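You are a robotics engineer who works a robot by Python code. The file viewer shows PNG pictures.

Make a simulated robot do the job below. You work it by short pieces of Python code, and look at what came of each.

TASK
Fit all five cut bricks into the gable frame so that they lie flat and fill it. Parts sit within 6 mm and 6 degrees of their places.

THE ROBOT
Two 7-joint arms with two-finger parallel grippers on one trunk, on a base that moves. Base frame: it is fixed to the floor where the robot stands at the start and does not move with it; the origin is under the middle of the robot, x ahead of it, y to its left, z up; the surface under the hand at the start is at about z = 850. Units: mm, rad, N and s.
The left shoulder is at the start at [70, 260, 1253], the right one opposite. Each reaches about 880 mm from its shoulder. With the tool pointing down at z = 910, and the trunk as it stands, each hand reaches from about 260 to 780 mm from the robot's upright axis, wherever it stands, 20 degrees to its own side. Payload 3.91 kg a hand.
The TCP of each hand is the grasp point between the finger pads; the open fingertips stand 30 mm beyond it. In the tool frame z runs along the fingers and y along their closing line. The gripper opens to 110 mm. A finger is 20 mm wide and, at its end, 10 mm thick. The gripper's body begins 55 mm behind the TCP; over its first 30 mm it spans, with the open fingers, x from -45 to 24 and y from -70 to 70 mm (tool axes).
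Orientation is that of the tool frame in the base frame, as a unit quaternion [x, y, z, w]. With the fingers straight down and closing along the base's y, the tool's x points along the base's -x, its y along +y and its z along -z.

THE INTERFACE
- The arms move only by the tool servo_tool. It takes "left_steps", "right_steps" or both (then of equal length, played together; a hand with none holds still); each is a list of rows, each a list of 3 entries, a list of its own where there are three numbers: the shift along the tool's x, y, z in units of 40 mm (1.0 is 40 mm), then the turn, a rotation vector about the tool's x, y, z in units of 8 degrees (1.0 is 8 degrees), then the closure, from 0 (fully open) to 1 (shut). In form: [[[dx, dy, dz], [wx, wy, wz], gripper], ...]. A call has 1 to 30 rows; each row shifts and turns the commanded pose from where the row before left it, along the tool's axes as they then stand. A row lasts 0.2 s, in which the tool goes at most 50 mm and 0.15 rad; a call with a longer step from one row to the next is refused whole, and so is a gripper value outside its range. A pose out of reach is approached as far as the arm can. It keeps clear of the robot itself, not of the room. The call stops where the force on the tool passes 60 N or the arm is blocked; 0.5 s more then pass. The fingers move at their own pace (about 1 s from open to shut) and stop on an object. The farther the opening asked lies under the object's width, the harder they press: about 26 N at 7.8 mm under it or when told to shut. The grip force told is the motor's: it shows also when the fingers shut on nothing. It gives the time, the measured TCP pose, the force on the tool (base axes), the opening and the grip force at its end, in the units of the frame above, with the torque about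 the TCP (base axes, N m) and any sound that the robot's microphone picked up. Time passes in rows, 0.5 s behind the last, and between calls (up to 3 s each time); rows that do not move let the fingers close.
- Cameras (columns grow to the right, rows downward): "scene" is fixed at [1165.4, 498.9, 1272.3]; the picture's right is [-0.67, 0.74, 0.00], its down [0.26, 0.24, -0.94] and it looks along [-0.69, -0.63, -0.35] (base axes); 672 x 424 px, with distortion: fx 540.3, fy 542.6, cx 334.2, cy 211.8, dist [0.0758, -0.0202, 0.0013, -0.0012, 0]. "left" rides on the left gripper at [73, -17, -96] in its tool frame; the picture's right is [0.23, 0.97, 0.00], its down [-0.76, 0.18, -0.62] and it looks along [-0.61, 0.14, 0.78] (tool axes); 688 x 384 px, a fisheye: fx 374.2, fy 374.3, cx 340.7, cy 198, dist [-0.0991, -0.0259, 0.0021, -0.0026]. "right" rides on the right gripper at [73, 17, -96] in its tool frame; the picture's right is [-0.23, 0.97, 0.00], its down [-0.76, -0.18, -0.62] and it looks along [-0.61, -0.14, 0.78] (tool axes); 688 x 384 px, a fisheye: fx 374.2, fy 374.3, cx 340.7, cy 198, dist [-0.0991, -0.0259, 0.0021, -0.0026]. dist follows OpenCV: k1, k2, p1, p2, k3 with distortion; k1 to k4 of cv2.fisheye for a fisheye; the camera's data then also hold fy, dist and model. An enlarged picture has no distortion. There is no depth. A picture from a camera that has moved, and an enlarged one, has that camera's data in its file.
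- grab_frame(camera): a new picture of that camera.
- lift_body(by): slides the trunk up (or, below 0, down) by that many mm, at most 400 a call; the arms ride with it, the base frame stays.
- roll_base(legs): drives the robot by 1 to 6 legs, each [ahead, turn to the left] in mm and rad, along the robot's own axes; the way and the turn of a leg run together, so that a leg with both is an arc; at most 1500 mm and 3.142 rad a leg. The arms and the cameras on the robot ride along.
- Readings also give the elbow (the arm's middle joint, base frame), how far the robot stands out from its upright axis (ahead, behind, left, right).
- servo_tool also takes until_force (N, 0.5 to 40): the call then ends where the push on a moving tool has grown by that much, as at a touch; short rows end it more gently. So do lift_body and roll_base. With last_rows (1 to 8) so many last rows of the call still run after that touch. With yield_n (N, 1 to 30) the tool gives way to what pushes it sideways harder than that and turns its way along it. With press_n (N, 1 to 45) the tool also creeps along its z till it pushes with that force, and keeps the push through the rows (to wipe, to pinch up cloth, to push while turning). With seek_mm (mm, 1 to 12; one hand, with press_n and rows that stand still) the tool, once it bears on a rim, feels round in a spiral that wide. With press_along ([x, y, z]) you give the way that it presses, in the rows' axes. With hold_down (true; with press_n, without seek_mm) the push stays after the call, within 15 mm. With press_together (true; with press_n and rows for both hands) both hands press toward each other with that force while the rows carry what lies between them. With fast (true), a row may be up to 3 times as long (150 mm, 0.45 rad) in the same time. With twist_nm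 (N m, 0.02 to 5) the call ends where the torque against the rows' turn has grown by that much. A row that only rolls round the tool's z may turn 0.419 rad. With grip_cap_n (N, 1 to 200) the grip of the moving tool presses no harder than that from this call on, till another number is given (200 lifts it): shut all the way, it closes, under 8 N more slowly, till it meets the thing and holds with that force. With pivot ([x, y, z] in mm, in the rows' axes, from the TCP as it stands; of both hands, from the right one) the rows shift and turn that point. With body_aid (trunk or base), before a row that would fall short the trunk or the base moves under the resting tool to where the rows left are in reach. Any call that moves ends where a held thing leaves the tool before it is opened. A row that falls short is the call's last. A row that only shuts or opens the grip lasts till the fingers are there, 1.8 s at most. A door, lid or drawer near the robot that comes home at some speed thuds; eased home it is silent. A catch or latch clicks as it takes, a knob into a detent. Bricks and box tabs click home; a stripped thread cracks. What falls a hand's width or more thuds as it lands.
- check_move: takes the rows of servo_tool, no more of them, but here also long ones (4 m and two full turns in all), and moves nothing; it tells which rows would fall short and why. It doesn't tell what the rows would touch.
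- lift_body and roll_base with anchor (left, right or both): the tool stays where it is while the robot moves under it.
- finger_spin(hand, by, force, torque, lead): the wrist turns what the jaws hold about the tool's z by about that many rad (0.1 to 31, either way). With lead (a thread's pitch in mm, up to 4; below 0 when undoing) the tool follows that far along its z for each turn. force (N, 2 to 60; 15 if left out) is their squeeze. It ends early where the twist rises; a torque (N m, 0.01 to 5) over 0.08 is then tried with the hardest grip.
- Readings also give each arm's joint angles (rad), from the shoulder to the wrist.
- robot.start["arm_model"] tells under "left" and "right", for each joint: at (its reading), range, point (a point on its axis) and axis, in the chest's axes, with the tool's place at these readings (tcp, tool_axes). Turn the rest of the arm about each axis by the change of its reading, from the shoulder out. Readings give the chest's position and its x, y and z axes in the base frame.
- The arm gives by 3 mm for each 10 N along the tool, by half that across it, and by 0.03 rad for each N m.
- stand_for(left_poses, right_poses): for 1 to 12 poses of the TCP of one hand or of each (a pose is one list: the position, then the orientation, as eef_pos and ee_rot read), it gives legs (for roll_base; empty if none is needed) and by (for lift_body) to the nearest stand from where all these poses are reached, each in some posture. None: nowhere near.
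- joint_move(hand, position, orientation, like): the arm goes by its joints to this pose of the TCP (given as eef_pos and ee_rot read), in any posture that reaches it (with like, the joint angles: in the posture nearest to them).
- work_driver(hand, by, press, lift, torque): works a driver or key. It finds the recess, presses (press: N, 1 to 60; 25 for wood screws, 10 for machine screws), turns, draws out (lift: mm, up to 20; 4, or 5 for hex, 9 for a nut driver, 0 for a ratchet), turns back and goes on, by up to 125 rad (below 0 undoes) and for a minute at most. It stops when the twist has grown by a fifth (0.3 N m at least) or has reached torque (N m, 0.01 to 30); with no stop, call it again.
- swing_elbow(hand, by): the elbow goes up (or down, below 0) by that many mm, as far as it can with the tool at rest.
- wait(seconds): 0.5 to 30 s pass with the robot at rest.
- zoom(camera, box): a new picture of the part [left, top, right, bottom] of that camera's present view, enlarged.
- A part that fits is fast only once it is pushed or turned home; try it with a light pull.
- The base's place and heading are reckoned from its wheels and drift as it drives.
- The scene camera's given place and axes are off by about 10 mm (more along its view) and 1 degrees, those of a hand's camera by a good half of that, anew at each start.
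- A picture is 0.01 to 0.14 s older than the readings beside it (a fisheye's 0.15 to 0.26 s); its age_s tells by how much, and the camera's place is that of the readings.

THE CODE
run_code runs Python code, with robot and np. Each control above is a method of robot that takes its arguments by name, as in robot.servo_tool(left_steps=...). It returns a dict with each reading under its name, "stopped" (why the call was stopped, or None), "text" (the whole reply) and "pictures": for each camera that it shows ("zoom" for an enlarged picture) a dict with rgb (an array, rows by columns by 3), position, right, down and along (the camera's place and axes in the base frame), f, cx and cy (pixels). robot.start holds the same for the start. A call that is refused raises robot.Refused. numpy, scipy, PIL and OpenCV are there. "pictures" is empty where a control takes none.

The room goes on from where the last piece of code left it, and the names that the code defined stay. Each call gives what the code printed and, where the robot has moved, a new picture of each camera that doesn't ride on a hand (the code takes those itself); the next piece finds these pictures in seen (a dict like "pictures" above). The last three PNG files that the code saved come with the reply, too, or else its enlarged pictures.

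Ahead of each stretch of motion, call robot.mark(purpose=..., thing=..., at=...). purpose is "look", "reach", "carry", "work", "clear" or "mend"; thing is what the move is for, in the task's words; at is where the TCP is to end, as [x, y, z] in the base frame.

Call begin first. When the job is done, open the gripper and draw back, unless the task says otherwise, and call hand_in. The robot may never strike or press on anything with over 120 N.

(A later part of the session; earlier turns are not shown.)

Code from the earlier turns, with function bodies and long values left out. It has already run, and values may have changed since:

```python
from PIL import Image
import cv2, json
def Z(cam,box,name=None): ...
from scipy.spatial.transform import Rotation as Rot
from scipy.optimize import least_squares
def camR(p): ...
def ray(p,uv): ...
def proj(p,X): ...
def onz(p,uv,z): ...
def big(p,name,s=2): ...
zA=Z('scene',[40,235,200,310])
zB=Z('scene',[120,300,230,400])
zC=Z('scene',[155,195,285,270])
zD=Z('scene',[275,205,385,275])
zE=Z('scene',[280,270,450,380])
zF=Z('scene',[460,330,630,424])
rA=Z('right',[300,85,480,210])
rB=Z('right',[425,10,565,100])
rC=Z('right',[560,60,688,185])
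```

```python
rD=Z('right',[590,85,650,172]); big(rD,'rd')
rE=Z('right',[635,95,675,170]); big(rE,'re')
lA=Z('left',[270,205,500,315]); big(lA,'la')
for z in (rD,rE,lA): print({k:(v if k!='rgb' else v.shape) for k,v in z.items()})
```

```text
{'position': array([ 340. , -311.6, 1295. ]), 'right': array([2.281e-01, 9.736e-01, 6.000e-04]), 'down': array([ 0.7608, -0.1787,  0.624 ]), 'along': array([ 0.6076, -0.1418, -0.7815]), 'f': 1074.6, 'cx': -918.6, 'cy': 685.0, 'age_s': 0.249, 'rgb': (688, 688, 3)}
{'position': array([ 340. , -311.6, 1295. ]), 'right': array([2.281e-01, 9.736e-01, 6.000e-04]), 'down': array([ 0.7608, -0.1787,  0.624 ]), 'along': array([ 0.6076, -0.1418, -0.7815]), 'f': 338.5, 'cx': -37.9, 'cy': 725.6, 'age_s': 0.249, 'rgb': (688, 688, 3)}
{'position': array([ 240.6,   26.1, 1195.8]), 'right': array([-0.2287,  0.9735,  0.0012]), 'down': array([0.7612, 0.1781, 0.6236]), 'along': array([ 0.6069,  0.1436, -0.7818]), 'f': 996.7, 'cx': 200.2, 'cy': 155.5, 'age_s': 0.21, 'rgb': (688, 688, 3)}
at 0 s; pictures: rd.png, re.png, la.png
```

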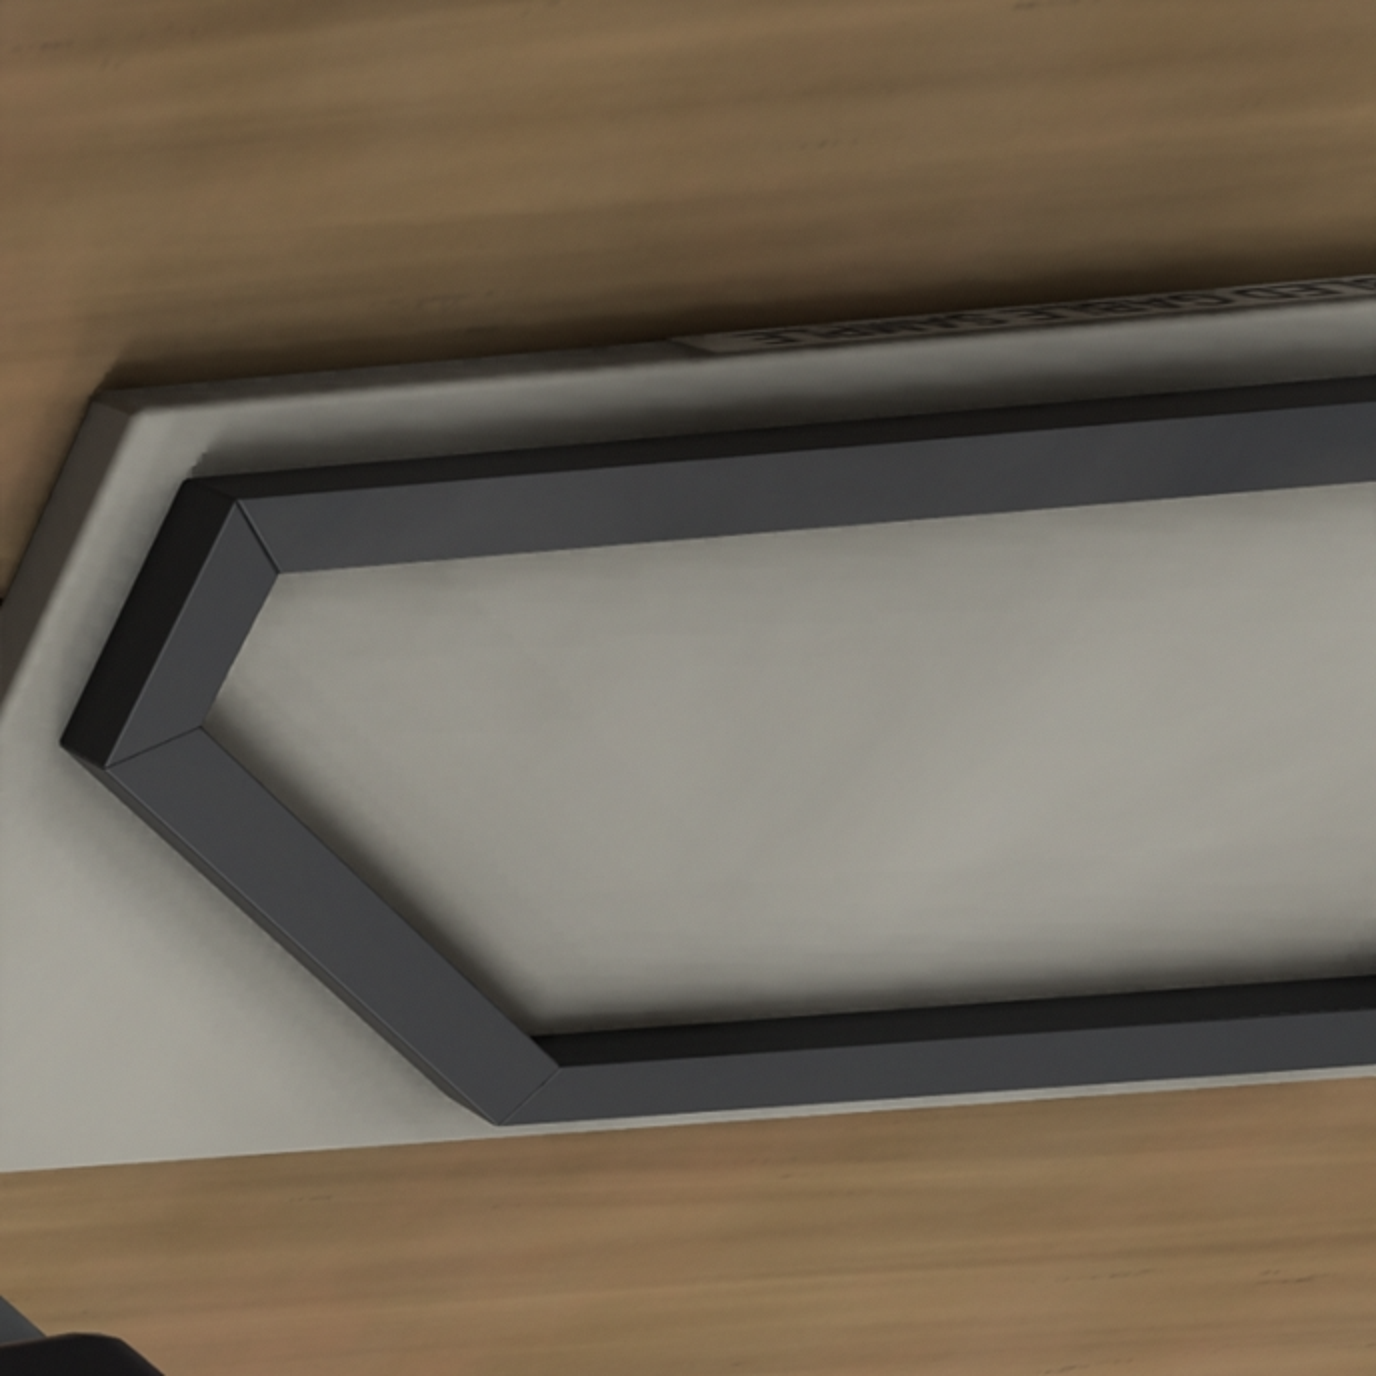

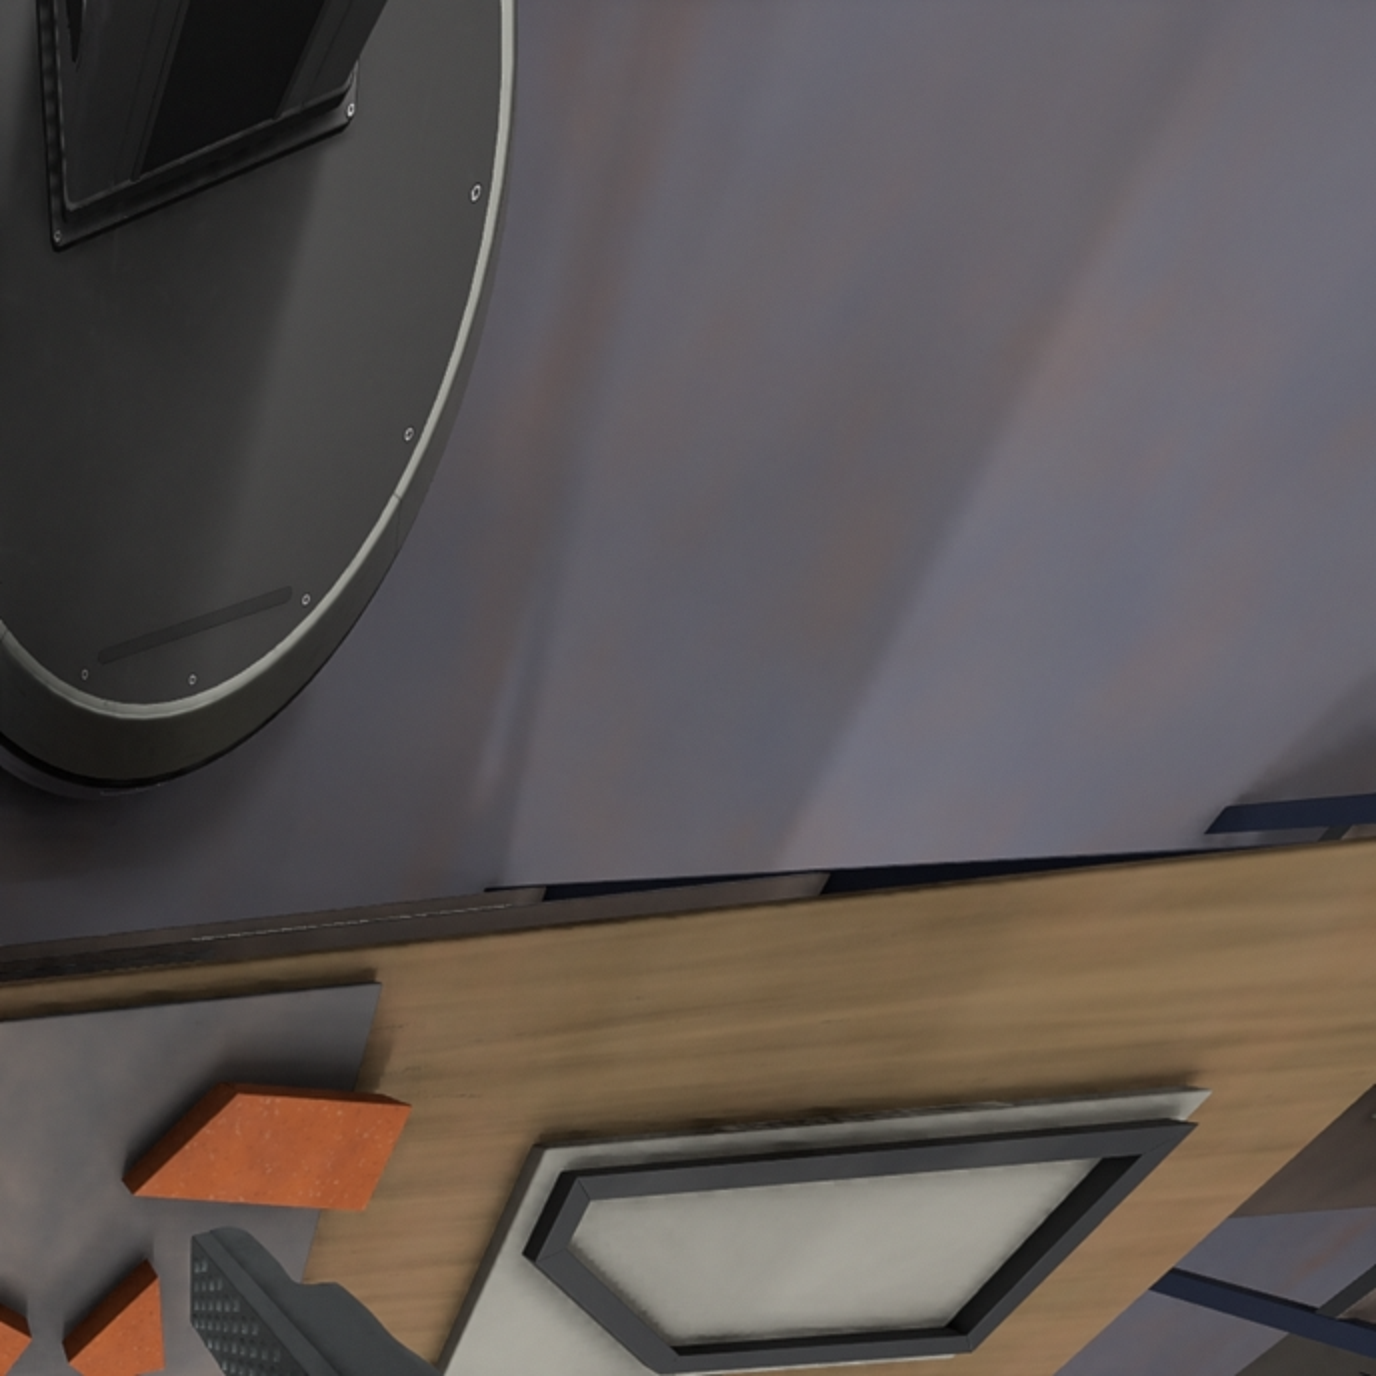

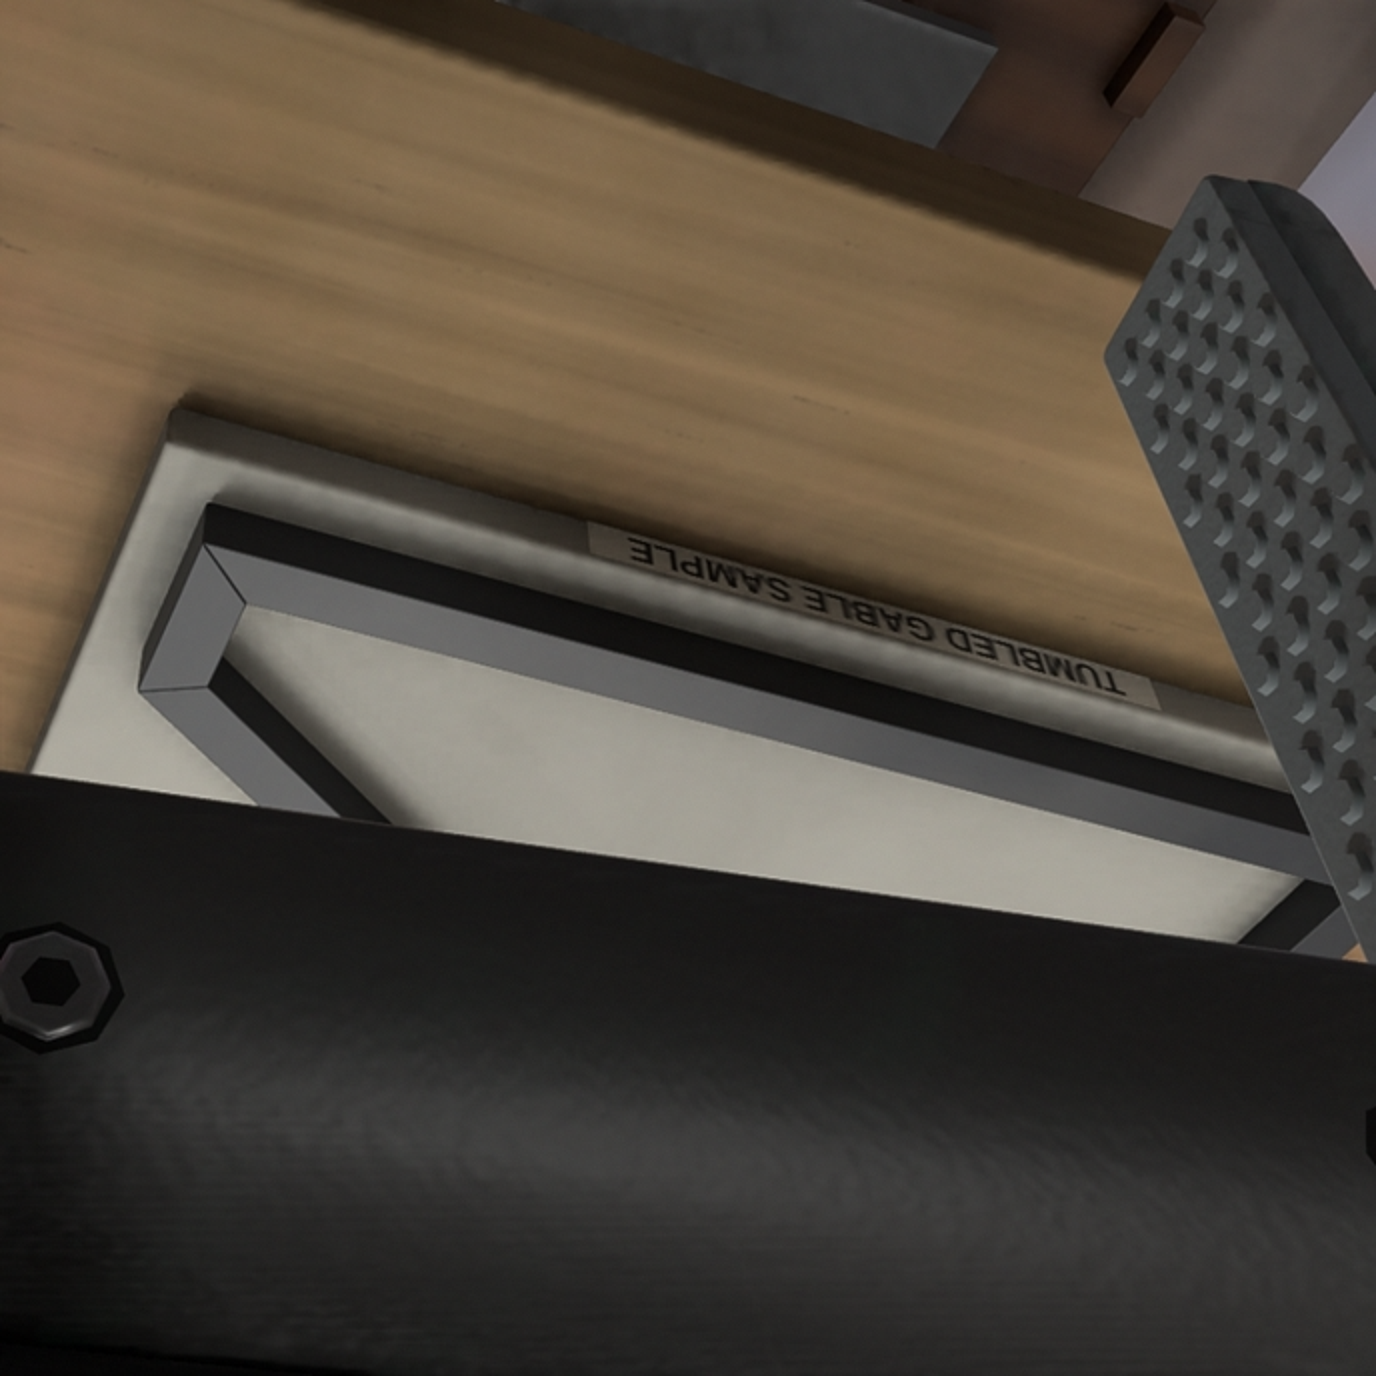

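```python
OBS=[] # (camname, pic, point, uv)
def add(cam,p,d,s=2):
    for k,(U,V) in d.items(): OBS.append((cam,p,k,np.array([(U+.5)/s-.5,(V+.5)/s-.5])))
add('scene',zA,dict(A1=(72,435),A2=(441,279),A3=(1152,263),A4=(1049,416),A1b=(117,576),A4b=(1081,561),A3b=(1181,405)))
add('right',rA,dict(A3=(1054,1244),A3b=(1024,1145),A4b=(1189,1255)))
add('scene',zB,dict(B1=(595,578),B2=(863,351),B3=(739,126),B4=(438,204),B1b=(618,759),B2b=(881,526),B4b=(459,368)))
add('scene',zC,dict(C1=(79,233),C2=(220,322),C3=(828,308),C4=(852,213),C1b=(96,383),C2b=(236,475),S1=(1241,384),S2=(938,508),S3=(751,437),S4=(790,372),S1b=(1247,541),S2b=(947,670),S3b=(763,594)))
add('right',rA,dict(C1=(96,1099),C2=(388,1073),C3=(708,650),C4=(489,527),C1b=(105,1003),C4b=(477,451),C3b=(688,566),S1=(1194,410),S2=(1217,763),S3=(955,822),S4=(848,741),S1b=(1148,338),S4b=(823,662)))
add('scene',zD,dict(D1=(211,166),D2=(655,185),D3=(983,397),D4=(649,479),D1b=(215,344),D4b=(649,672),D3b=(981,587),G1=(1173,464)))
add('right',rB,dict(D1=(151,963),D2=(480,644),D3=(1029,684),D4=(877,1012),D1b=(114,915),D2b=(424,606),D3b=(937,645),G1=(935,295)))
add('scene',zE,dict(F1=(800,130),O1=(802,80),F2=(685,179),O2=(604,160),F3=(775,641),O3=(682,661),F1b=(799,192),O3b=(680,731)))
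add('scene',zF,dict(F5=(938,590),O5=(1102,601),O5b=(1088,683)))
add('right',rD,dict(F1=(279,573),O1=(237,500),F2=(201,727),O2=(106,767),F3=(560,1067),O3=(498,1125),O1b=(186,480),O2b=(60,744)))
add('right',rE,dict(F5=(1143,1155),O5=(1196,1123),F4=(957,1339),O4=(969,1351)))
add('left',lA,dict(F1=(246,603),O1=(204,543),F2=(208,687),O2=(139,691),O1b=(208,503)))
def fixcam(p,c):
    # c: 6 params in camera axes
    q=dict(p); R=camR(p); U,_,Vt=np.linalg.svd(R); R=U@Vt
    q['position']=p['position']+R@c[:3]
    R2=R@Rot.from_rotvec(c[3:]).as_matrix()
    q['right'],q['down'],q['along']=R2.T
    return q
def bundle(verbose=True,zprior=(850,5)):
    names=sorted({k.rstrip('b') for _,_,k,_ in OBS})
    x0=[];
    for n in names:
        o=[o for o in OBS if o[2].rstrip('b')==n][0]
        x0+=list(onz(o[1],o[3],885)[0,:2])
    N=len(names)
    x0+=[850,10,30,862,13, 0,0,880]+[0]*18
    def unpack(x):
        zt,tp,h,zb,hf,ax,ay,az=x[2*N:2*N+8]
        pts={}
        nA=np.array([-ax,-ay,1]);nA/=np.linalg.norm(nA)
        for i,n in enumerate(names):
            xy=x[2*i:2*i+2]
            if n[0]=='A':
                t=np.r_[xy,az+ax*(xy[0]-720)+ay*(xy[1]+260)]; pts[n]=t; pts[n+'b']=t-h*nA; continue
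            z0,hh={'B':(zt,h),'C':(zt+tp,h),'S':(zt+tp,h),'D':(zt+tp,h),'G':(zt,tp),'F':(zb,hf),'O':(zb,hf),'W':(zt,zb-zt)}[n[0]]
            pts[n]=np.r_[xy,z0+hh]; pts[n+'b']=np.r_[xy,z0]
        cams=dict(zip(['scene','left','right'],x[2*N+8:].reshape(3,6)))
        return pts,cams,x[2*N:2*N+8]
    def res(x):
        pts,cams,g=unpack(x); r=[]
        for c,p,k,uv in OBS:
            r+=list((proj(fixcam(p,cams[c]),pts[k])[0]-uv)/1.0)
        for c in cams:
            s=1 if c=='scene' else .55
            r+=list(cams[c][:3]/(np.array([6,6,10])*s))+list(cams[c][3:]/(0.011*s))
        r.append((g[0]-zprior[0])/zprior[1])
        return np.array(r)
    s=least_squares(res,np.array(x0,float),x_scale='jac',loss='soft_l1',f_scale=2)
    pts,cams,g=unpack(s.x)
    if verbose:
        r=s.fun[:2*len(OBS)].reshape(-1,2)
        print('rms',np.sqrt((r**2).mean()),[(o[0],o[2],e.round(1)) for o,e in zip(OBS,r) if np.abs(e).max()>2])
        print('zt,tp,h,zb,hf,ax,ay,az',g.round(3)); 
        for c in cams: print(c,cams[c][:3].round(1),np.degrees(cams[c][3:]).round(2))
    return pts,cams,g
np.set_printoptions(suppress=True,linewidth=150)
pts,cams,g=bundle()
def show(pts,keys='ABCDSFO'):
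  for b in keys:
    ks=[k for k in sorted(pts) if k[0]==b and k[-1]!='b']
    Q=np.array([pts[k] for k in ks]); E=np.roll(Q,-1,0)-Q
    L=np.linalg.norm(E,axis=1); an=np.degrees(np.arctan2(E[:,1],E[:,0]))
    ia=[np.degrees(np.arccos(-E[i-1]@E[i]/L[i]/L[i-1])) for i in range(len(Q))]
    ar=.5*np.sum(Q[:,0]*np.roll(Q[:,1],-1)-Q[:,1]*np.roll(Q[:,0],-1))
    print(b,Q.round(1).tolist(),'\n  len',L.round(1),'dir',an.round(1),'ang',np.round(ia,1),'area',round(ar))
show(pts)
```

```text
rms 0.6416596331855485 [('right', 'C1b', array([0. , 2.2])), ('scene', 'G1', array([-0.1, -4.5]))]
zt,tp,h,zb,hf,ax,ay,az [847.585  11.776  30.613 861.112  13.453  -0.084   0.011 893.014]
scene [ 4.4  0.1 -3. ] [-0.12 -0.18 -0.14]
left [-4.  -5.2 -3. ] [ 0.37 -0.49  0.24]
right [ 4.6  4.7 -0.9] [ 0.19 -0.21  0.07]
A [[897.0, -348.1, 877.3], [825.5, -350.7, 883.2], [737.7, -238.1, 891.8], [782.2, -202.5, 888.5]] 
  len [ 71.7 143.1  57.1 185.8] dir [-177.9  127.9   38.7  -51.7] ang [ 53.7 126.   90.5  89.8] area -9423
B [[904.2, -0.9, 878.2], [847.9, -19.6, 878.2], [824.7, -88.4, 878.2], [869.6, -103.4, 878.2]] 
  len [ 59.4  72.6  47.4 108.2] dir [-161.6 -108.7  -18.4   71.3] ang [ 53.  127.   89.8  90.2] area 4283
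C [[654.1, -423.7, 890.0], [661.0, -364.7, 890.0], [580.7, -289.5, 890.0], [548.6, -323.3, 890.0]] 
  len [ 59.4 110.   46.6 145.6] dir [  83.3  136.9 -133.5  -43.6] ang [ 53.1 126.4  90.4  90.1] area 6021
D [[499.1, -218.4, 890.0], [456.9, -160.4, 890.0], [485.6, -67.4, 890.0], [540.2, -83.8, 890.0]] 
  len [ 71.7  97.3  57.  140.7] dir [ 126.1   72.9  -16.7 -107. ] ang [ 53.  126.8  90.4  89.8] area -6801
S [[554.8, -204.8, 890.0], [625.4, -202.0, 890.0], [627.8, -249.9, 890.0], [606.0, -267.4, 890.0]] 
  len [70.7 48.  28.  80.9] dir [   2.2  -87.2 -141.3  129.2] ang [ 53.   90.6 125.9  90.5] area -2826
F [[573.6, 59.7, 874.6], [604.2, 55.5, 874.6], [710.5, 161.2, 874.6], [740.0, 344.9, 874.6], [618.5, 366.5, 874.6]] 
  len [ 30.9 149.9 186.1 123.4 310.1] dir [ -7.8  44.8  80.9 170.  -98.3] ang [ 89.5 127.4 143.9  90.9  88.3] area 32047
O [[556.5, 47.0, 874.6], [609.3, 39.4, 874.6], [724.5, 153.7, 874.6], [753.4, 359.9, 874.6], [605.7, 384.0, 874.6]] 
  len [ 53.4 162.3 208.2 149.7 340.6] dir [ -8.2  44.8  82.  170.7 -98.3] ang [ 89.9 127.  142.8  91.3  89. ] area 44725
at 0 s; pictures: none, as the robot has not moved
```

```python
AM=robot.start['arm_model']
def fk(q,hand='right',allp=False):
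    m=AM[hand]; R=np.eye(3); t=np.zeros(3); ps=[];axs=[]
    for i in range(7):
        a=np.array(m['axis'][i]);a=a/np.linalg.norm(a); p=np.array(m['point'][i])
        ps.append(R@p+t);axs.append(R@a)
        Ri=Rot.from_rotvec(a*(q[i]-m['at'][i])).as_matrix()
        t=R@(p-Ri@p)+t; R=R@Ri
    X=R@np.array(m['tcp'])+t; RT=R@np.array(m['tool_axes']).T
    return (X,RT,np.array(ps),np.array(axs)) if allp else (X,RT)
def Rdown(yawx):
    # tool x axis heading in degrees
    a=np.radians(yawx); x=np.array([np.cos(a),np.sin(a),0]); z=np.array([0,0,-1.])
    return np.array([x,np.cross(z,x),z]).T
sc=lambda p:fixcam(p,cams['scene'])
print('table edge',onz(sc(zF),[[280,0],[671,182]],g[0]),onz(sc(zD),[[590,240],[671,278]],g[0]))
rc=fixcam(rC,cams['right'])
print('edge r',onz(rc,[[0,480],[687,408]],g[0]))
# layout in frame coords
def layout(pts,F=None,w=None):
    F=np.array([pts['F%d'%i][:2] for i in range(1,6)]) if F is None else F
    shp={}
    for b in 'SBCDA':
        Q=np.array([pts[b+str(i)] for i in range(1,5)])
        if b=='A':
            n=np.cross(Q[2]-Q[0],Q[3]-Q[1]); n/=np.linalg.norm(n)*np.sign(n[2])
            ax=np.cross(n,[0,0,1]); Q=Rot.from_rotvec(ax/np.linalg.norm(ax)*np.arccos(n[2])).apply(Q-Q.mean(0))+Q.mean(0)
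        shp[b]=Q[:,:2]
    return shp
def centroid(Q):
    x,y=Q[:,0],Q[:,1];x1,y1=np.roll(x,-1),np.roll(y,-1);c=x*y1-x1*y
    return np.array([((x+x1)*c).sum(),((y+y1)*c).sum()])/(3*c.sum())
shp=layout(pts)
F=np.array([pts['F%d'%i][:2] for i in range(1,6)])
eu=(F[4]-F[0])/np.linalg.norm(F[4]-F[0]); ev=np.array([eu[1],-eu[0]])
print(((F-F[0])@np.array([eu,ev]).T).round(1))
F[3]=F[4]+ev*((F[2]-F[0])@ev)
def R2(d): a=np.radians(d); return np.array([[np.cos(a),-np.sin(a)],[np.sin(a),np.cos(a)]])
def sd(p,a,b,inside):
    e=(b-a)/np.linalg.norm(b-a); n=np.array([-e[1],e[0]]); n*=np.sign((inside-a)@n); return (p-a)@n
def gaps(T,F):
    c=F.mean(0); G={}
    W=lambda i:(F[i],F[(i+1)%5])
    for b,i,w in [('S',3,0),('S',2,0),('S',2,1),('S',1,1),('S',0,4),('S',3,4),('B',2,1),('B',3,1),('B',0,4),('B',1,4),('C',2,1),('C',3,1),('C',0,4),('C',1,4),('D',1,4),('D',2,4),('D',2,3),('D',3,3),('A',2,3),('A',3,3),('A',3,2),('A',0,2)]:
        if b in T: G['%s%d-w%d'%(b,i+1,w)]=sd(T[b][i],*W(w),c)
    for b,i,o,j,k in [('S',0,'B',1,2),('S',1,'B',1,2),('B',0,'C',1,2),('B',3,'C',1,2),('D',0,'C',0,3),('D',1,'C',0,3),('A',0,'C',0,3),('A',1,'C',0,3),('D',0,'A',1,2),('D',3,'A',1,2)]:
        if b in T and o in T: G['%s%d-%s'%(b,i+1,o)]=-sd(T[b][i],T[o][j],T[o][k],T[o].mean(0))
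    return G
def solve_layout(shp,F):
    eu=(F[4]-F[0])/np.linalg.norm(F[4]-F[0]); ev=np.array([eu[1],-eu[0]]); a0=np.degrees(np.arctan2(eu[1],eu[0]))
    x0=[]
    for b,uv,(i,j) in zip('SBCDA',[(35,25),(87,38),(135,53),(248,31),(226,90)],[(3,0),(1,0),(1,0),(1,2),(1,2)]):
        e=shp[b][j]-shp[b][i]
        x0+=list(F[0]+uv[0]*eu+uv[1]*ev)+[a0-np.degrees(np.arctan2(e[1],e[0]))]
    def T(x): return {b:(shp[b]-centroid(shp[b]))@R2(x[3*i+2]).T+x[3*i:3*i+2] for i,b in enumerate('SBCDA')}
    s=least_squares(lambda x:np.array(list(gaps(T(x),F).values()))-x[-1],x0+[2])
    return T(s.x),{b:s.x[3*i:3*i+3] for i,b in enumerate('SBCDA')}
TG,TP=solve_layout(shp,F)
print({k:round(v,1) for k,v in gaps(TG,F).items()})
for b in TP: print(b,centroid(shp[b]).round(1),TP[b].round(1))
```

```text
table edge [[463.24768216 246.57384623 847.58475567]
 [482.98814259 384.20757668 847.58475567]] [[414.41923244 -86.17202675 847.58475567]
 [419.82803216 -49.73607841 847.58475567]]
edge r [[ 380.72439642 -300.96459662  847.58475567]
 [ 483.63738148  397.23062418  847.58475567]]
[[  0.    0. ]
 [  0.3  30.9]
 [120.3 120.8]
 [306.4 123.3]
 [310.1   0. ]]
{'S4-w0': np.float64(2.5), 'S3-w0': np.float64(2.0), 'S3-w1': np.float64(1.8), 'S2-w1': np.float64(2.2), 'S1-w4': np.float64(2.1), 'S4-w4': np.float64(2.2), 'B3-w1': np.float64(2.0), 'B4-w1': np.float64(2.1), 'B1-w4': np.float64(1.9), 'B2-w4': np.float64(2.1), 'C3-w1': np.float64(2.0), 'C4-w1': np.float64(1.8), 'C1-w4': np.float64(2.0), 'C2-w4': np.float64(1.7), 'D2-w4': np.float64(1.8), 'D3-w4': np.float64(2.4), 'D3-w3': np.float64(2.2), 'D4-w3': np.float64(2.1), 'A3-w3': np.float64(2.1), 'A4-w3': np.float64(1.9), 'A4-w2': np.float64(2.0), 'A1-w2': np.float64(2.1), 'S1-B': np.float64(2.2), 'S2-B': np.float64(2.3), 'B1-C': np.float64(2.0), 'B4-C':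 np.float64(2.4), 'D1-C': np.float64(2.2), 'D2-C': np.float64(2.2), 'A1-C': np.float64(2.5), 'A2-C': np.float64(1.5), 'D1-A': np.float64(2.0), 'D4-A': np.float64(2.3)}
S [ 600.1 -227.6] [601.4  93.1 -47.5]
B [863.3 -53. ] [624.9 143.5  63.4]
C [ 610.9 -351.5] [646.5 191.2 178.1]
D [ 496.9 -133.7] [641.5 300.1   8.4]
A [ 812.  -284.6] [696.4 269.2 -46.7]
at 0 s; pictures: none, as the robot has not moved
```

```python
ST=robot.start
def pose(r,h='right'): return np.array(r[h+'_eef_pos'],float),Rot.from_quat(r[h+'_ee_rot']).as_matrix()
def rows_from(p0,R0,seq):
    rows=[]
    for p,R,gr in seq:
        rows.append([list(map(float,R0.T@(p-p0)/40)),list(map(float,np.degrees(Rot.from_matrix(R0.T@R).as_rotvec())/8)),float(gr)])
        p0,R0=p,R
    return rows
PK={b:centroid(shp[b]) for b in shp}
def test(stance,plan):
    x,y,th,dz=stance
    p0,R0=pose(ST); seq=[];lab=[]; yaw=180
    for b,y0,y1 in plan:
        for nm,xy,yy in ((b+'pick',PK[b],y0),(b+'place',TP[b][:2],y1)):
            q=R2(-th)@(xy-[x,y]); yy=yy-th
            pl=seq[-1][0] if seq else p0
            seq.append((np.r_[(pl[:2]+q)/2,1000-dz],Rdown((yaw+yy)/2),0));lab.append(nm+'mid')
            seq.append((np.r_[q,980-dz],Rdown(yy),0));lab.append(nm+'up')
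            seq.append((np.r_[q,895-dz],Rdown(yy),0));lab.append(nm)
            yaw=yy
    r=robot.check_move(right_steps=rows_from(p0,R0,seq))
    print(stance,plan,'\n  ',r['text'])
    return r
for st in [(0,0,40,0),(60,25,35,0),(60,25,35,-60)]:
    r=test(st,[('S',309.2,261.7),('C',316.6,494.7),('B',431.3,494.7)])
    r=test(st,[('C',136.6,314.7),('S',362.2,314.7),('B',251.3,314.7)])
    r=test(st,[('A',308.2,261.7),('D',253,261.7)])
print(r.keys())
```

```text
(0, 0, 40, 0) [('S', 309.2, 261.7), ('C', 316.6, 494.7), ('B', 431.3, 494.7)] 
   right hand would fall short: row 8, 9, 10, 14, 15 (row 8: joint 3, 5 at its end (1 is at the shoulder); short by 159.0 mm and 0.332 rad; another posture of the arm reaches the last pose; with body_aid the robot looks for a place from which the rows are in reach)
(0, 0, 40, 0) [('C', 136.6, 314.7), ('S', 362.2, 314.7), ('B', 251.3, 314.7)] 
   right hand would fall short: row 1, 2, 3, 4, 8, 14, 15 (row 1: joint 5, 7 at its end (1 is at the shoulder); short by 158.0 mm and 0.419 rad; another posture of the arm reaches the last pose; with body_aid the robot looks for a place from which the rows are in reach)
(0, 0, 40, 0) [('A', 308.2, 261.7), ('D', 253, 261.7)] 
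   right hand would fall short: row 3, 5, 6, 7, 11, 12 (row 3: joint 1 at its end (1 is at the shoulder); short by 21.0 mm and 0.0 rad; another posture of the arm reaches the last pose; with body_aid the robot looks for a place from which the rows are in reach)
(60, 25, 35, 0) [('S', 309.2, 261.7), ('C', 316.6, 494.7), ('B', 431.3, 494.7)] 
   right hand would fall short: row 8, 9, 10 (row 8: joint 3, 5 at its end (1 is at the shoulder); short by 150.0 mm and 0.314 rad; another posture of the arm reaches the last pose; with body_aid the robot looks for a place from which the rows are in reach)
(60, 25, 35, 0) [('C', 136.6, 314.7), ('S', 362.2, 314.7), ('B', 251.3, 314.7)] 
   right hand would fall short: row 1, 2, 3, 4, 8 (row 1: joint 7 at its end (1 is at the shoulder); short by 164.0 mm and 0.436 rad; another posture of the arm reaches the last pose; with body_aid the robot looks for a place from which the rows are in reach)
(60, 25, 35, 0) [('A', 308.2, 261.7), ('D', 253, 261.7)] 
   right hand would fall short: row 5, 6, 7, 8, 9, 11, 12 (row 5: joint 1, 2 at its end (1 is at the shoulder); short by 207.0 mm and 0.297 rad; another posture of the arm reaches the last pose; with body_aid the robot looks for a place from which the rows are in reach)
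(60, 25, 35, -60) [('S', 309.2, 261.7), ('C', 316.6, 494.7), ('B', 431.3, 494.7)] 
   right hand would fall short: row 6, 11, 12, 13, 15, 17, 18 (row 6: joint 1, 2 at its end (1 is at the shoulder); short by 48.0 mm and 0.0 rad; another posture of the arm reaches the last pose; with body_aid the robot looks for a place from which the rows are in reach)
(60, 25, 35, -60) [('C', 136.6, 314.7), ('S', 362.2, 314.7), ('B', 251.3, 314.7)] 
   right hand would fall short: row 1, 2, 3, 4, 5, 6, 7, 12, 15, 17, 18 (row 1: joint 7 at its end (1 is at the shoulder); short by 132.0 mm and 0.419 rad; another posture of the arm reaches the last pose; with body_aid the robot looks for a place from which the rows are in reach)
(60, 25, 35, -60) [('A', 308.2, 261.7), ('D', 253, 261.7)] 
   right hand would fall short: row 5, 6, 7, 8, 9, 10, 11, 12 (row 5: joint 1, 2 at its end (1 is at the shoulder); short by 183.0 mm and 0.262 rad; another posture of the arm reaches the last pose; with body_aid the robot looks for a place from which the rows are in reach)
dict_keys(['stopped', 'text', 'right hand would fall short', 'pictures'])
at 0 s; pictures: scene
```

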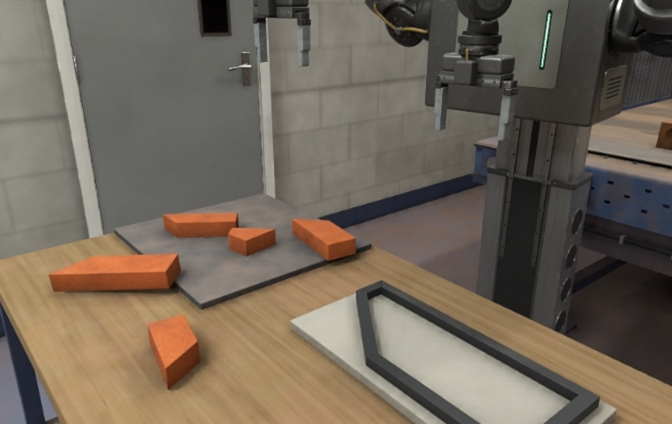

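```python
def rotm(a,t):
    K=np.array([[0,-a[2],a[1]],[a[2],0,-a[0]],[-a[1],a[0],0]]); return np.eye(3)+np.sin(t)*K+(1-np.cos(t))*K@K
MM={h:dict(a=[np.array(a)/np.linalg.norm(a) for a in AM[h]['axis']],p=np.array(AM[h]['point']),at=np.array(AM[h]['at']),tcp=np.array(AM[h]['tcp']),R=np.array(AM[h]['tool_axes']).T,lim=np.array(AM[h]['range'])) for h in AM}
def fk(q,hand='right'):
    m=MM[hand]; R=np.eye(3); t=np.zeros(3); ps=np.zeros((7,3));axs=np.zeros((7,3))
    for i in range(7):
        a=m['a'][i];p=m['p'][i]; ps[i]=R@p+t;axs[i]=R@a
        Ri=rotm(a,q[i]-m['at'][i]); t=R@(p-Ri@p)+t; R=R@Ri
    return R@m['tcp']+t,R@m['R'],ps,axs
def ik(X,RT,q,hand='right',n=60,clip=True):
    q=np.array(q,float); lim=MM[hand]['lim']
    for _ in range(n):
        x,R,ps,ax=fk(q,hand)
        e=np.r_[(X-x)/300,cv2.Rodrigues(RT@R.T)[0].ravel()]
        if np.linalg.norm(e)<1e-3: return q,True
        J=np.r_[np.cross(ax,x-ps).T/300,ax.T]
        dq=J.T@np.linalg.solve(J@J.T+1e-3*np.eye(6),e); dq*=min(1,.4/np.abs(dq).max())
        q+=dq
        if clip: q[:6]=np.clip(q[:6],lim[:6,0],lim[:6,1])
    return q,False
rng=np.random.default_rng(0)
def sols(X,RT,hand='right',n=60):
    lim=MM[hand]['lim']; out=[]
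    for _ in range(n):
        q,ok=ik(X,RT,rng.uniform(lim[:,0],lim[:,1]),hand)
        if ok:
            q[6]=(q[6]+np.pi)%(2*np.pi)-np.pi
            if all(np.abs(q-o).max()>.35 for o in out): out.append(q)
    return sorted(out,key=lambda q:fk(q,hand)[2][3][2])
def tochest(st,xy,z,yaw):
    x,y,th,dz=st
    return np.r_[R2(-th)@(np.array(xy)-[x,y]),z-1253-dz],Rdown(yaw-th)
def marg(q,h='right'): lim=MM[h]['lim']; return np.minimum(q-lim[:,0],lim[:,1]-q)[:6].min()
st=(60,25,35,0)
for nm,xy,yaw in [('Spick',PK['S'],309),('Cpick',PK['C'],316),('Dpick',PK['D'],253),('Apick',PK['A'],308),('Aplace',TP['A'][:2],262),('Cplace',TP['C'][:2],315)]:
    X,RT=tochest(st,xy,900,yaw); print(nm,X.round())
    for q in sols(X,RT): print('   ',q.round(2),'elbow',fk(q)[2][3].round(),'m',marg(q).round(2))
```

```text
Spick [ 297. -517. -353.]
    [ 1.44  0.11  1.8   2.14  1.47 -0.23  0.81] elbow [ 438. -333.  -57.] m 0.0
    [ 0.03  1.47 -0.28  2.14 -1.42 -0.22  0.5 ] elbow [ 101. -635.  -46.] m 0.05
    [ 0.38  1.52 -0.69  2.14 -1.33 -0.21  0.51] elbow [ 107. -637.  -27.] m 0.13
    [ 0.84  1.53 -1.18  2.15 -1.3  -0.2   0.51] elbow [ 109. -637.  -19.] m 0.17
    [ 1.36  1.54 -1.71  2.15 -1.27 -0.2   0.51] elbow [ 111. -637.  -13.] m 0.2
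    [ 1.71  1.53 -2.08  2.15 -1.25 -0.2   0.51] elbow [ 113. -637.   -9.] m 0.22
    [ 2.16  1.51 -2.57  2.15 -1.21 -0.19  0.52] elbow [ 117. -637.    0.] m 0.0
    [-0.86  1.65  0.43  2.15 -1.18 -0.19  0.52] elbow [ 119. -636.    6.] m 0.29
    [ 1.76  0.25  2.14  2.16  0.94 -0.16  0.77] elbow [ 426. -380.   53.] m 0.35
    [-0.72  2.11 -0.25  2.17 -0.48 -0.13  0.6 ] elbow [ 217. -588.  122.] m 0.34
    [-1.02  2.57 -0.61  2.17  0.26 -0.12  0.69] elbow [ 345. -481.  140.] m 0.0
    [ 2.16  0.61  2.57  2.17  0.19 -0.12  0.68] elbow [ 334. -492.  144.] m 0.0
Cpick [ 235. -624. -353.]
    [ 1.42  0.46  1.8   1.9   1.46 -0.18  0.59] elbow [ 391. -454.  -57.] m 0.0
    [ 2.03  1.85 -2.19  1.9  -1.44 -0.17 -0.11] elbow [   5. -630.  -52.] m 0.02
    [-1.15  1.3   0.97  1.91 -1.42 -0.17 -0.11] elbow [   6. -631.  -48.] m 0.0
    [ 1.63  1.8  -1.95  1.92 -1.27 -0.12 -0.08] elbow [  13. -635.  -15.] m 0.19
    [ 1.71  0.54  2.    1.94  1.06 -0.06  0.51] elbow [ 378. -480.   30.] m 0.41
    [ 0.09  1.87 -0.91  1.97 -0.71  0.    0.05] elbow [  81. -628.   91.] m 0.55
    [-1.15  2.47 -0.97  1.97  0.66  0.01  0.41] elbow [ 333. -516.   98.] m 0.0
    [2.22 0.81 2.28 1.98 0.32 0.05 0.32] elbow [ 277. -549.  133.] m 0.28
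    [ 2.55  1.    2.37  1.98 -0.12  0.06  0.2 ] elbow [ 191. -590.  143.] m 0.19
    [-0.75  2.24 -0.8   1.98  0.09  0.06  0.26] elbow [ 233. -571.  143.] m 0.33
Dpick [ 267. -381. -353.]
    [-1.1   2.28  0.19  2.51 -0.61 -0.5   2.07] elbow [ 307. -544.   86.] m 0.0
    [ 1.89  0.2   2.57  2.51  0.56 -0.51  1.8 ] elbow [ 427. -351.   92.] m 0.0
    [-1.09  2.57 -0.16  2.5  -0.13 -0.53  1.96] elbow [ 363. -470.  119.] m 0.0
Apick [ 438. -685. -353.]
    [ 1.24  1.22 -1.39  1.   -1.4  -0.02 -0.28] elbow [ 222. -605.  -46.] m 0.07
    [1.55 0.49 1.94 1.07 1.24 0.15 1.5 ] elbow [ 390. -464.  -17.] m 0.22
    [ 1.65  1.21 -2.11  1.11 -1.16  0.23 -0.11] elbow [ 230. -604.   -4.] m 0.31
    [ 1.87  1.14 -2.57  1.18 -0.93  0.37  0.05] elbow [ 242. -597.   27.] m 0.0
    [-1.12  2.13  0.13  1.26 -0.58  0.5   0.28] elbow [ 266. -579.   61.] m 0.03
    [1.92 0.68 2.57 1.28 0.39 0.53 0.92] elbow [ 344. -512.   72.] m 0.0
    [-1.11  2.27 -0.2   1.3  -0.19  0.56  0.54] elbow [ 297. -553.   80.] m 0.04
Aplace [ 661. -165. -353.]
    [ 0.82 -0.1  -0.22  1.08  0.27 -1.91 -0.86] elbow [ 365. -216. -234.] m 0.1
    [ 0.82 -0.14  0.03  1.07 -0.36 -1.91 -0.4 ] elbow [ 365. -208. -233.] m 0.09
    [ 0.86 -0.09 -0.36  1.01  0.68 -1.92 -1.17] elbow [ 374. -217. -223.] m 0.08
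    [ 0.89 -0.16  0.22  0.94 -0.87 -1.93 -0.  ] elbow [ 379. -207. -214.] m 0.08
    [ 0.94 -0.11 -0.47  0.84  1.09 -1.93 -1.51] elbow [ 389. -206. -199.] m 0.08
    [ 1.02 -0.11  0.28  0.64 -1.35 -1.87  0.47] elbow [ 407. -227. -171.] m 0.11
    [ 1.43  0.05 -1.57  0.53 -1.44 -0.07  1.22] elbow [ 445. -248.  -54.] m 0.02
    [ 1.52  0.06 -1.96  0.71 -1.27  0.26  1.45] elbow [ 448. -256.  -30.] m 0.2
    [ 1.52 -0.38  1.95  0.72  1.27  0.27 -2.78] elbow [ 431. -145.  -29.] m 0.02
    [ 1.64 -0.36  2.36  0.9   0.97  0.5  -3.06] elbow [ 432. -147.    5.] m 0.04
    [ 1.71 -0.33  2.57  0.98  0.77  0.59  3.05] elbow [ 434. -154.   23.] m 0.0
    [ 1.71  0.   -2.57  0.99 -0.72  0.61  1.95] elbow [ 448. -245.   27.] m 0.0
Cplace [ 576. -200. -353.]
    [ 1.41  0.39 -1.58  1.35 -1.47 -0.13  0.77] elbow [ 426. -377.  -58.] m 0.0
    [ 1.59  0.37 -1.96  1.42 -1.2   0.08  0.89] elbow [ 434. -368.   -3.] m 0.27
    [ 1.85  0.18 -2.56  1.52 -0.65  0.31  1.17] elbow [ 438. -312.   78.] m 0.01
at 0 s; pictures: none, as the robot has not moved
```

```python
import time
def best(X,RT,q0=None,hand='right',it=12):
    lim=MM[hand]['lim']
    q=np.array([1.7,.6,-2.1,1.6,-1.1,0,0.5]) if q0 is None else q0.copy()
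    q,ok=ik(X,RT,q,hand,clip=False)
    if not ok: return q,-1
    bm=marg(q,hand); step=.15
    for _ in range(it):
        x,R,ps,ax=fk(q,hand); J=np.r_[np.cross(ax,x-ps).T/300,ax.T]; nv=np.linalg.svd(J)[2][-1]
        imp=False
        for s in (1,-1):
            if marg(q+s*step*nv,hand)>bm:
                q2,ok=ik(X,RT,q+s*step*nv,hand,clip=False)
                if ok and marg(q2,hand)>bm: q,bm,imp=q2,marg(q2,hand),True;break
        if not imp: step/=2
    return q,bm
t=time.time()
for dz in (-60,0,60,120):
    print('dz',dz)
    for az in (-60,-40,-20,0,15,30,45):
        o=[]
        for rr in (220,260,300,400,500,550,580,610,640):
            q,m=best(np.r_[70+rr*np.cos(np.radians(az)),-260+rr*np.sin(np.radians(az)),905-1253-dz],Rdown(270),it=8)
            o.append('%5.2f(%4.1f)'%(m,q[1]))
        print('  ',az,' '.join(o))
print(time.time()-t)
```

```text
dz -60
   -60 -0.22( 1.7) -0.06( 1.8)  0.09( 1.8)  0.07( 1.7) -0.01( 1.6)  0.10( 1.4)  0.16( 1.4)  0.20( 1.2) -0.01( 1.0)
   -40 -0.18( 1.2) -0.05( 1.3)  0.10( 1.4)  0.18( 1.3)  0.24( 1.2)  0.26( 1.1)  0.27( 1.0)  0.26( 0.9)  0.01( 0.7)
   -20 -0.15( 0.7) -0.03( 0.9)  0.11( 0.9)  0.31( 1.0)  0.33( 0.8)  0.32( 0.7)  0.32( 0.6)  0.29( 0.5)  0.03( 0.4)
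   0 -0.14( 0.3) -0.02( 0.4)  0.11( 0.5)  0.38( 0.6)  0.38( 0.5)  0.37( 0.4)  0.35( 0.3)  0.31( 0.2)  0.05( 0.0)
   15 -0.13( 0.0) -0.01( 0.1)  0.12( 0.2)  0.42( 0.3)  0.41( 0.2)  0.40( 0.1)  0.38( 0.0)  0.33(-0.1)  0.06(-0.2)
   30 -0.13(-0.2) -0.01(-0.2)  0.12(-0.1)  0.47( 0.1)  0.37(-0.0)  0.28(-0.1)  0.20(-0.2)  0.08(-0.3) -0.05(-0.5)
   45 -0.13(-0.4) -0.01(-0.4)  0.12(-0.3)  0.27(-0.1)  0.15(-0.3)  0.05(-0.4) -0.04(-0.4) -0.18(-0.6) -0.30(-0.7)
dz 0
   -60 -0.07( 1.7)  0.06( 1.7)  0.20( 1.7)  0.30( 1.7)  0.22( 1.6)  0.29( 1.4)  0.32( 1.3)  0.33( 1.2)  0.09( 1.0)
   -40 -0.06( 1.2)  0.06( 1.3)  0.20( 1.4)  0.31( 1.3)  0.35( 1.2)  0.36( 1.1)  0.36( 1.0)  0.34( 0.9)  0.01( 0.7)
   -20 -0.05( 0.8)  0.07( 0.9)  0.20( 1.0)  0.37( 0.9)  0.38( 0.8)  0.38( 0.7)  0.37( 0.6)  0.34( 0.5) -0.02( 0.3)
   0 -0.04( 0.4)  0.07( 0.5)  0.20( 0.6)  0.40( 0.6)  0.41( 0.5)  0.40( 0.4)  0.38( 0.3)  0.34( 0.2) -0.04( 0.0)
   15 -0.04( 0.1)  0.07( 0.2)  0.20( 0.3)  0.43( 0.3)  0.43( 0.2)  0.41( 0.1)  0.39( 0.0)  0.31(-0.1) -0.05(-0.3)
   30 -0.04(-0.2)  0.08(-0.1)  0.20(-0.0)  0.44( 0.1)  0.36(-0.0)  0.27(-0.1)  0.19(-0.2)  0.05(-0.4) -0.09(-0.5)
   45 -0.04(-0.4)  0.08(-0.3)  0.20(-0.2)  0.26(-0.1)  0.14(-0.3)  0.04(-0.4) -0.06(-0.5) -0.21(-0.6) -0.34(-0.7)
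dz 60
   -60  0.09( 1.6)  0.20( 1.6)  0.32( 1.7)  0.50( 1.6)  0.47( 1.5)  0.47( 1.4)  0.48( 1.3)  0.46( 1.1)  0.09( 0.9)
   -40  0.09( 1.2)  0.20( 1.3)  0.32( 1.4)  0.44( 1.3)  0.45( 1.1)  0.45( 1.0)  0.44( 0.9)  0.41( 0.8) -0.08( 0.6)
   -20  0.09( 0.9)  0.20( 0.9)  0.32( 1.0)  0.44( 0.9)  0.45( 0.8)  0.44( 0.7)  0.43( 0.6)  0.38( 0.4) -0.17( 0.3)
   0  0.09( 0.5)  0.20( 0.6)  0.32( 0.7)  0.44( 0.6)  0.45( 0.4)  0.44( 0.3)  0.42( 0.2)  0.35( 0.1) -0.24(-0.0)
   15  0.09( 0.2)  0.20( 0.3)  0.32( 0.4)  0.44( 0.3)  0.44( 0.2)  0.43( 0.1)  0.39(-0.0)  0.24(-0.2) -0.28(-0.3)
   30  0.09(-0.0)  0.20( 0.0)  0.32( 0.1)  0.44( 0.1)  0.35(-0.1)  0.25(-0.1)  0.15(-0.2) -0.01(-0.4) -0.33(-0.5)
   45  0.09(-0.3)  0.20(-0.2)  0.30(-0.1)  0.26(-0.1)  0.14(-0.3)  0.02(-0.4) -0.10(-0.5) -0.27(-0.7) -0.39(-0.8)
dz 120
   -60  0.25( 1.5)  0.35( 1.5)  0.46( 1.5)  0.69( 1.5)  0.64( 1.4)  0.62( 1.3)  0.60( 1.2)  0.35( 1.0) -1.00( 0.9)
   -40  0.26( 1.3)  0.36( 1.3)  0.47( 1.3)  0.56( 1.2)  0.55( 1.1)  0.54( 1.0)  0.52( 0.8)  0.18( 0.7) -1.00( 0.6)
   -20  0.26( 1.0)  0.36( 1.0)  0.47( 1.0)  0.51( 0.9)  0.51( 0.7)  0.50( 0.6)  0.47( 0.5)  0.05( 0.3) -1.00( 0.3)
   0  0.26( 0.7)  0.36( 0.7)  0.45( 0.6)  0.48( 0.6)  0.48( 0.4)  0.47( 0.3)  0.44( 0.2) -0.05(-0.0) -1.00(-0.0)
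   15  0.26( 0.5)  0.36( 0.4)  0.42( 0.4)  0.46( 0.3)  0.47( 0.2)  0.44( 0.0)  0.31(-0.1) -0.12(-0.2) -1.00(-0.2)
   30  0.26( 0.2)  0.36( 0.2)  0.39( 0.2)  0.44( 0.1)  0.34(-0.1)  0.22(-0.2)  0.06(-0.3) -0.19(-0.5) -1.00(-0.5)
   45  0.26(-0.0)  0.33(-0.1)  0.33(-0.1)  0.27(-0.1)  0.13(-0.3) -0.00(-0.4) -0.20(-0.6) -0.33(-0.7) -1.00(-0.7)
1.0056993961334229
at 0 s; pictures: none, as the robot has not moved
```

```python
def testm(stance,plan):
    x,y,th,dz=stance
    p0,R0=pose(ST,'left'); yaw=540
    seq=[(np.array([480,260,980-dz]),Rdown(-440),0)];lab=['init']; yaw=440
    for nm,xy,yy,z in plan:
        q=R2(-th)@(xy-[x,y])*[1,-1]; yy=yy-th
        pl=seq[-1][0]
        seq.append((np.r_[(pl[:2]+q)/2,975-dz],Rdown(-(yaw+yy)/2),0));lab.append(nm+'mid')
        seq.append((np.r_[q,970-dz],Rdown(-yy),0));lab.append(nm+'up')
        seq.append((np.r_[q,z-dz],Rdown(-yy),0));lab.append(nm)
        seq.append((np.r_[q,965-dz],Rdown(-yy),0));lab.append(nm+'up2')
        yaw=yy
    r=robot.check_move(left_steps=rows_from(p0,R0,seq))
    print(stance,[p[0] for p in plan],'\n  ',r['text'])
pk=lambda b,y,z:(b+'pick',PK[b],y,z); pl=lambda b,y,z:(b+'place',TP[b][:2],y,z)
for st in [(57,18,35,30),(57,18,35,60),(57,18,35,85),(49,17,38,70),(64,120,30,60)]:
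    testm(st,[pk('S',362,905),pl('S',315,905),pk('C',316.6,900),pl('C',494.7,900),pk('B',431.3,900),pl('B',494.7,920)])
    testm(st,[pl('B',494.7,920),pk('A',308.2,900),pl('A',261.7,905),pk('D',253,912),pl('D',261.7,922)])
```

```text
(57, 18, 35, 30) ['Spick', 'Splace', 'Cpick', 'Cplace', 'Bpick', 'Bplace'] 
   every row is in reach
(57, 18, 35, 30) ['Bplace', 'Apick', 'Aplace', 'Dpick', 'Dplace'] 
   left hand would fall short: row 15, 16, 17 (row 15: joint 3, 4 at its end (1 is at the shoulder); short by 44.0 mm and 0.017 rad; another posture of the arm reaches the last pose; with body_aid the robot looks for a place from which the rows are in reach)
(57, 18, 35, 60) ['Spick', 'Splace', 'Cpick', 'Cplace', 'Bpick', 'Bplace'] 
   every row is in reach
(57, 18, 35, 60) ['Bplace', 'Apick', 'Aplace', 'Dpick', 'Dplace'] 
   left hand would fall short: row 15 (row 15: joint 3, 4 at its end (1 is at the shoulder); short by 17.0 mm and 0.0 rad; another posture of the arm reaches the last pose; with body_aid the robot looks for a place from which the rows are in reach)
(57, 18, 35, 85) ['Spick', 'Splace', 'Cpick', 'Cplace', 'Bpick', 'Bplace'] 
   every row is in reach
(57, 18, 35, 85) ['Bplace', 'Apick', 'Aplace', 'Dpick', 'Dplace'] 
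   every row is in reach
(49, 17, 38, 70) ['Spick', 'Splace', 'Cpick', 'Cplace', 'Bpick', 'Bplace'] 
   every row is in reach
(49, 17, 38, 70) ['Bplace', 'Apick', 'Aplace', 'Dpick', 'Dplace'] 
   left hand would fall short: row 15 (row 15: joint 3, 4 at its end (1 is at the shoulder); short by 8.0 mm and 0.0 rad; another posture of the arm reaches the last pose; with body_aid the robot looks for a place from which the rows are in reach)
(64, 120, 30, 60) ['Spick', 'Splace', 'Cpick', 'Cplace', 'Bpick', 'Bplace'] 
   every row is in reach
(64, 120, 30, 60) ['Bplace', 'Apick', 'Aplace', 'Dpick', 'Dplace'] 
   every row is in reach
at 0 s; pictures: scene
```

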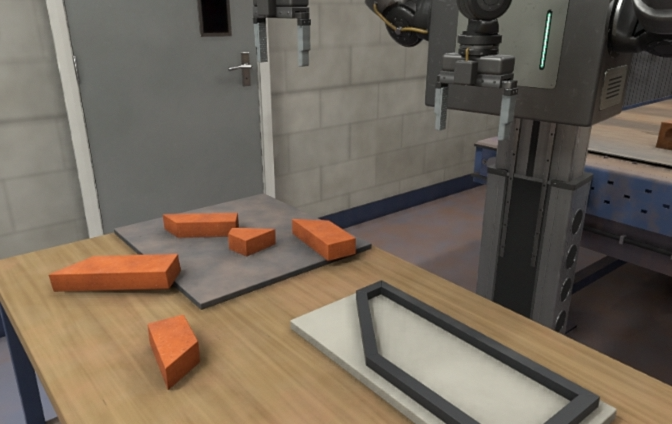

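```python
robot.mark(purpose='reach',thing='smallest cut brick',at=[600,-228,905])
r=robot.roll_base(legs=[[62,0.625]])
print(r['text'])
LAST=r
pr=robot.grab_frame(camera='right')['pictures']['right']; big(pr,'right')
```

```text
clock: 2.5
left_eef_pos: [288.1, 236.7, 1098.9]
left_ee_rot: [-0.306, 0.952, 0.001, 0.0]
left_force: [0.3, 0.0, -0.7]
left_ft_torque: [0.0, 0.03, 0.06]
left_grip_width: 110.0
left_grasp_force: 0.1
left_joint angles: [2.086, 0.07, -1.642, 2.358, -1.171, 0.333, -2.374]
left_elbow: [233.9, 460.0, 1439.3]
right_eef_pos: [585.3, -8.4, 1199.2]
right_ee_rot: [-0.305, 0.952, 0.0, 0.0]
right_force: [-0.6, -0.2, 0.0]
right_ft_torque: [-0.01, -0.01, 0.0]
right_grip_width: 109.9
right_grasp_force: 0.1
right_joint angles: [-0.454, 2.445, 0.717, 2.171, -1.121, 0.639, 2.833]
right_elbow: [524.7, -246.9, 1514.6]
trunk travel left (down, up): [-763.0, 177.0]
robot x, y, heading: [58.6, 16.5, 0.623]
stands out: [486.0, 284.0, 329.0, 567.0]
chest position: [57.6, 19.8, 1253.0]
chest axes: [[0.8135, 0.5816, -0.0008], [-0.5816, 0.8135, -0.0005], [0.0003, 0.0008, 1.0]]
at 3 s; pictures: scene, right.png
```

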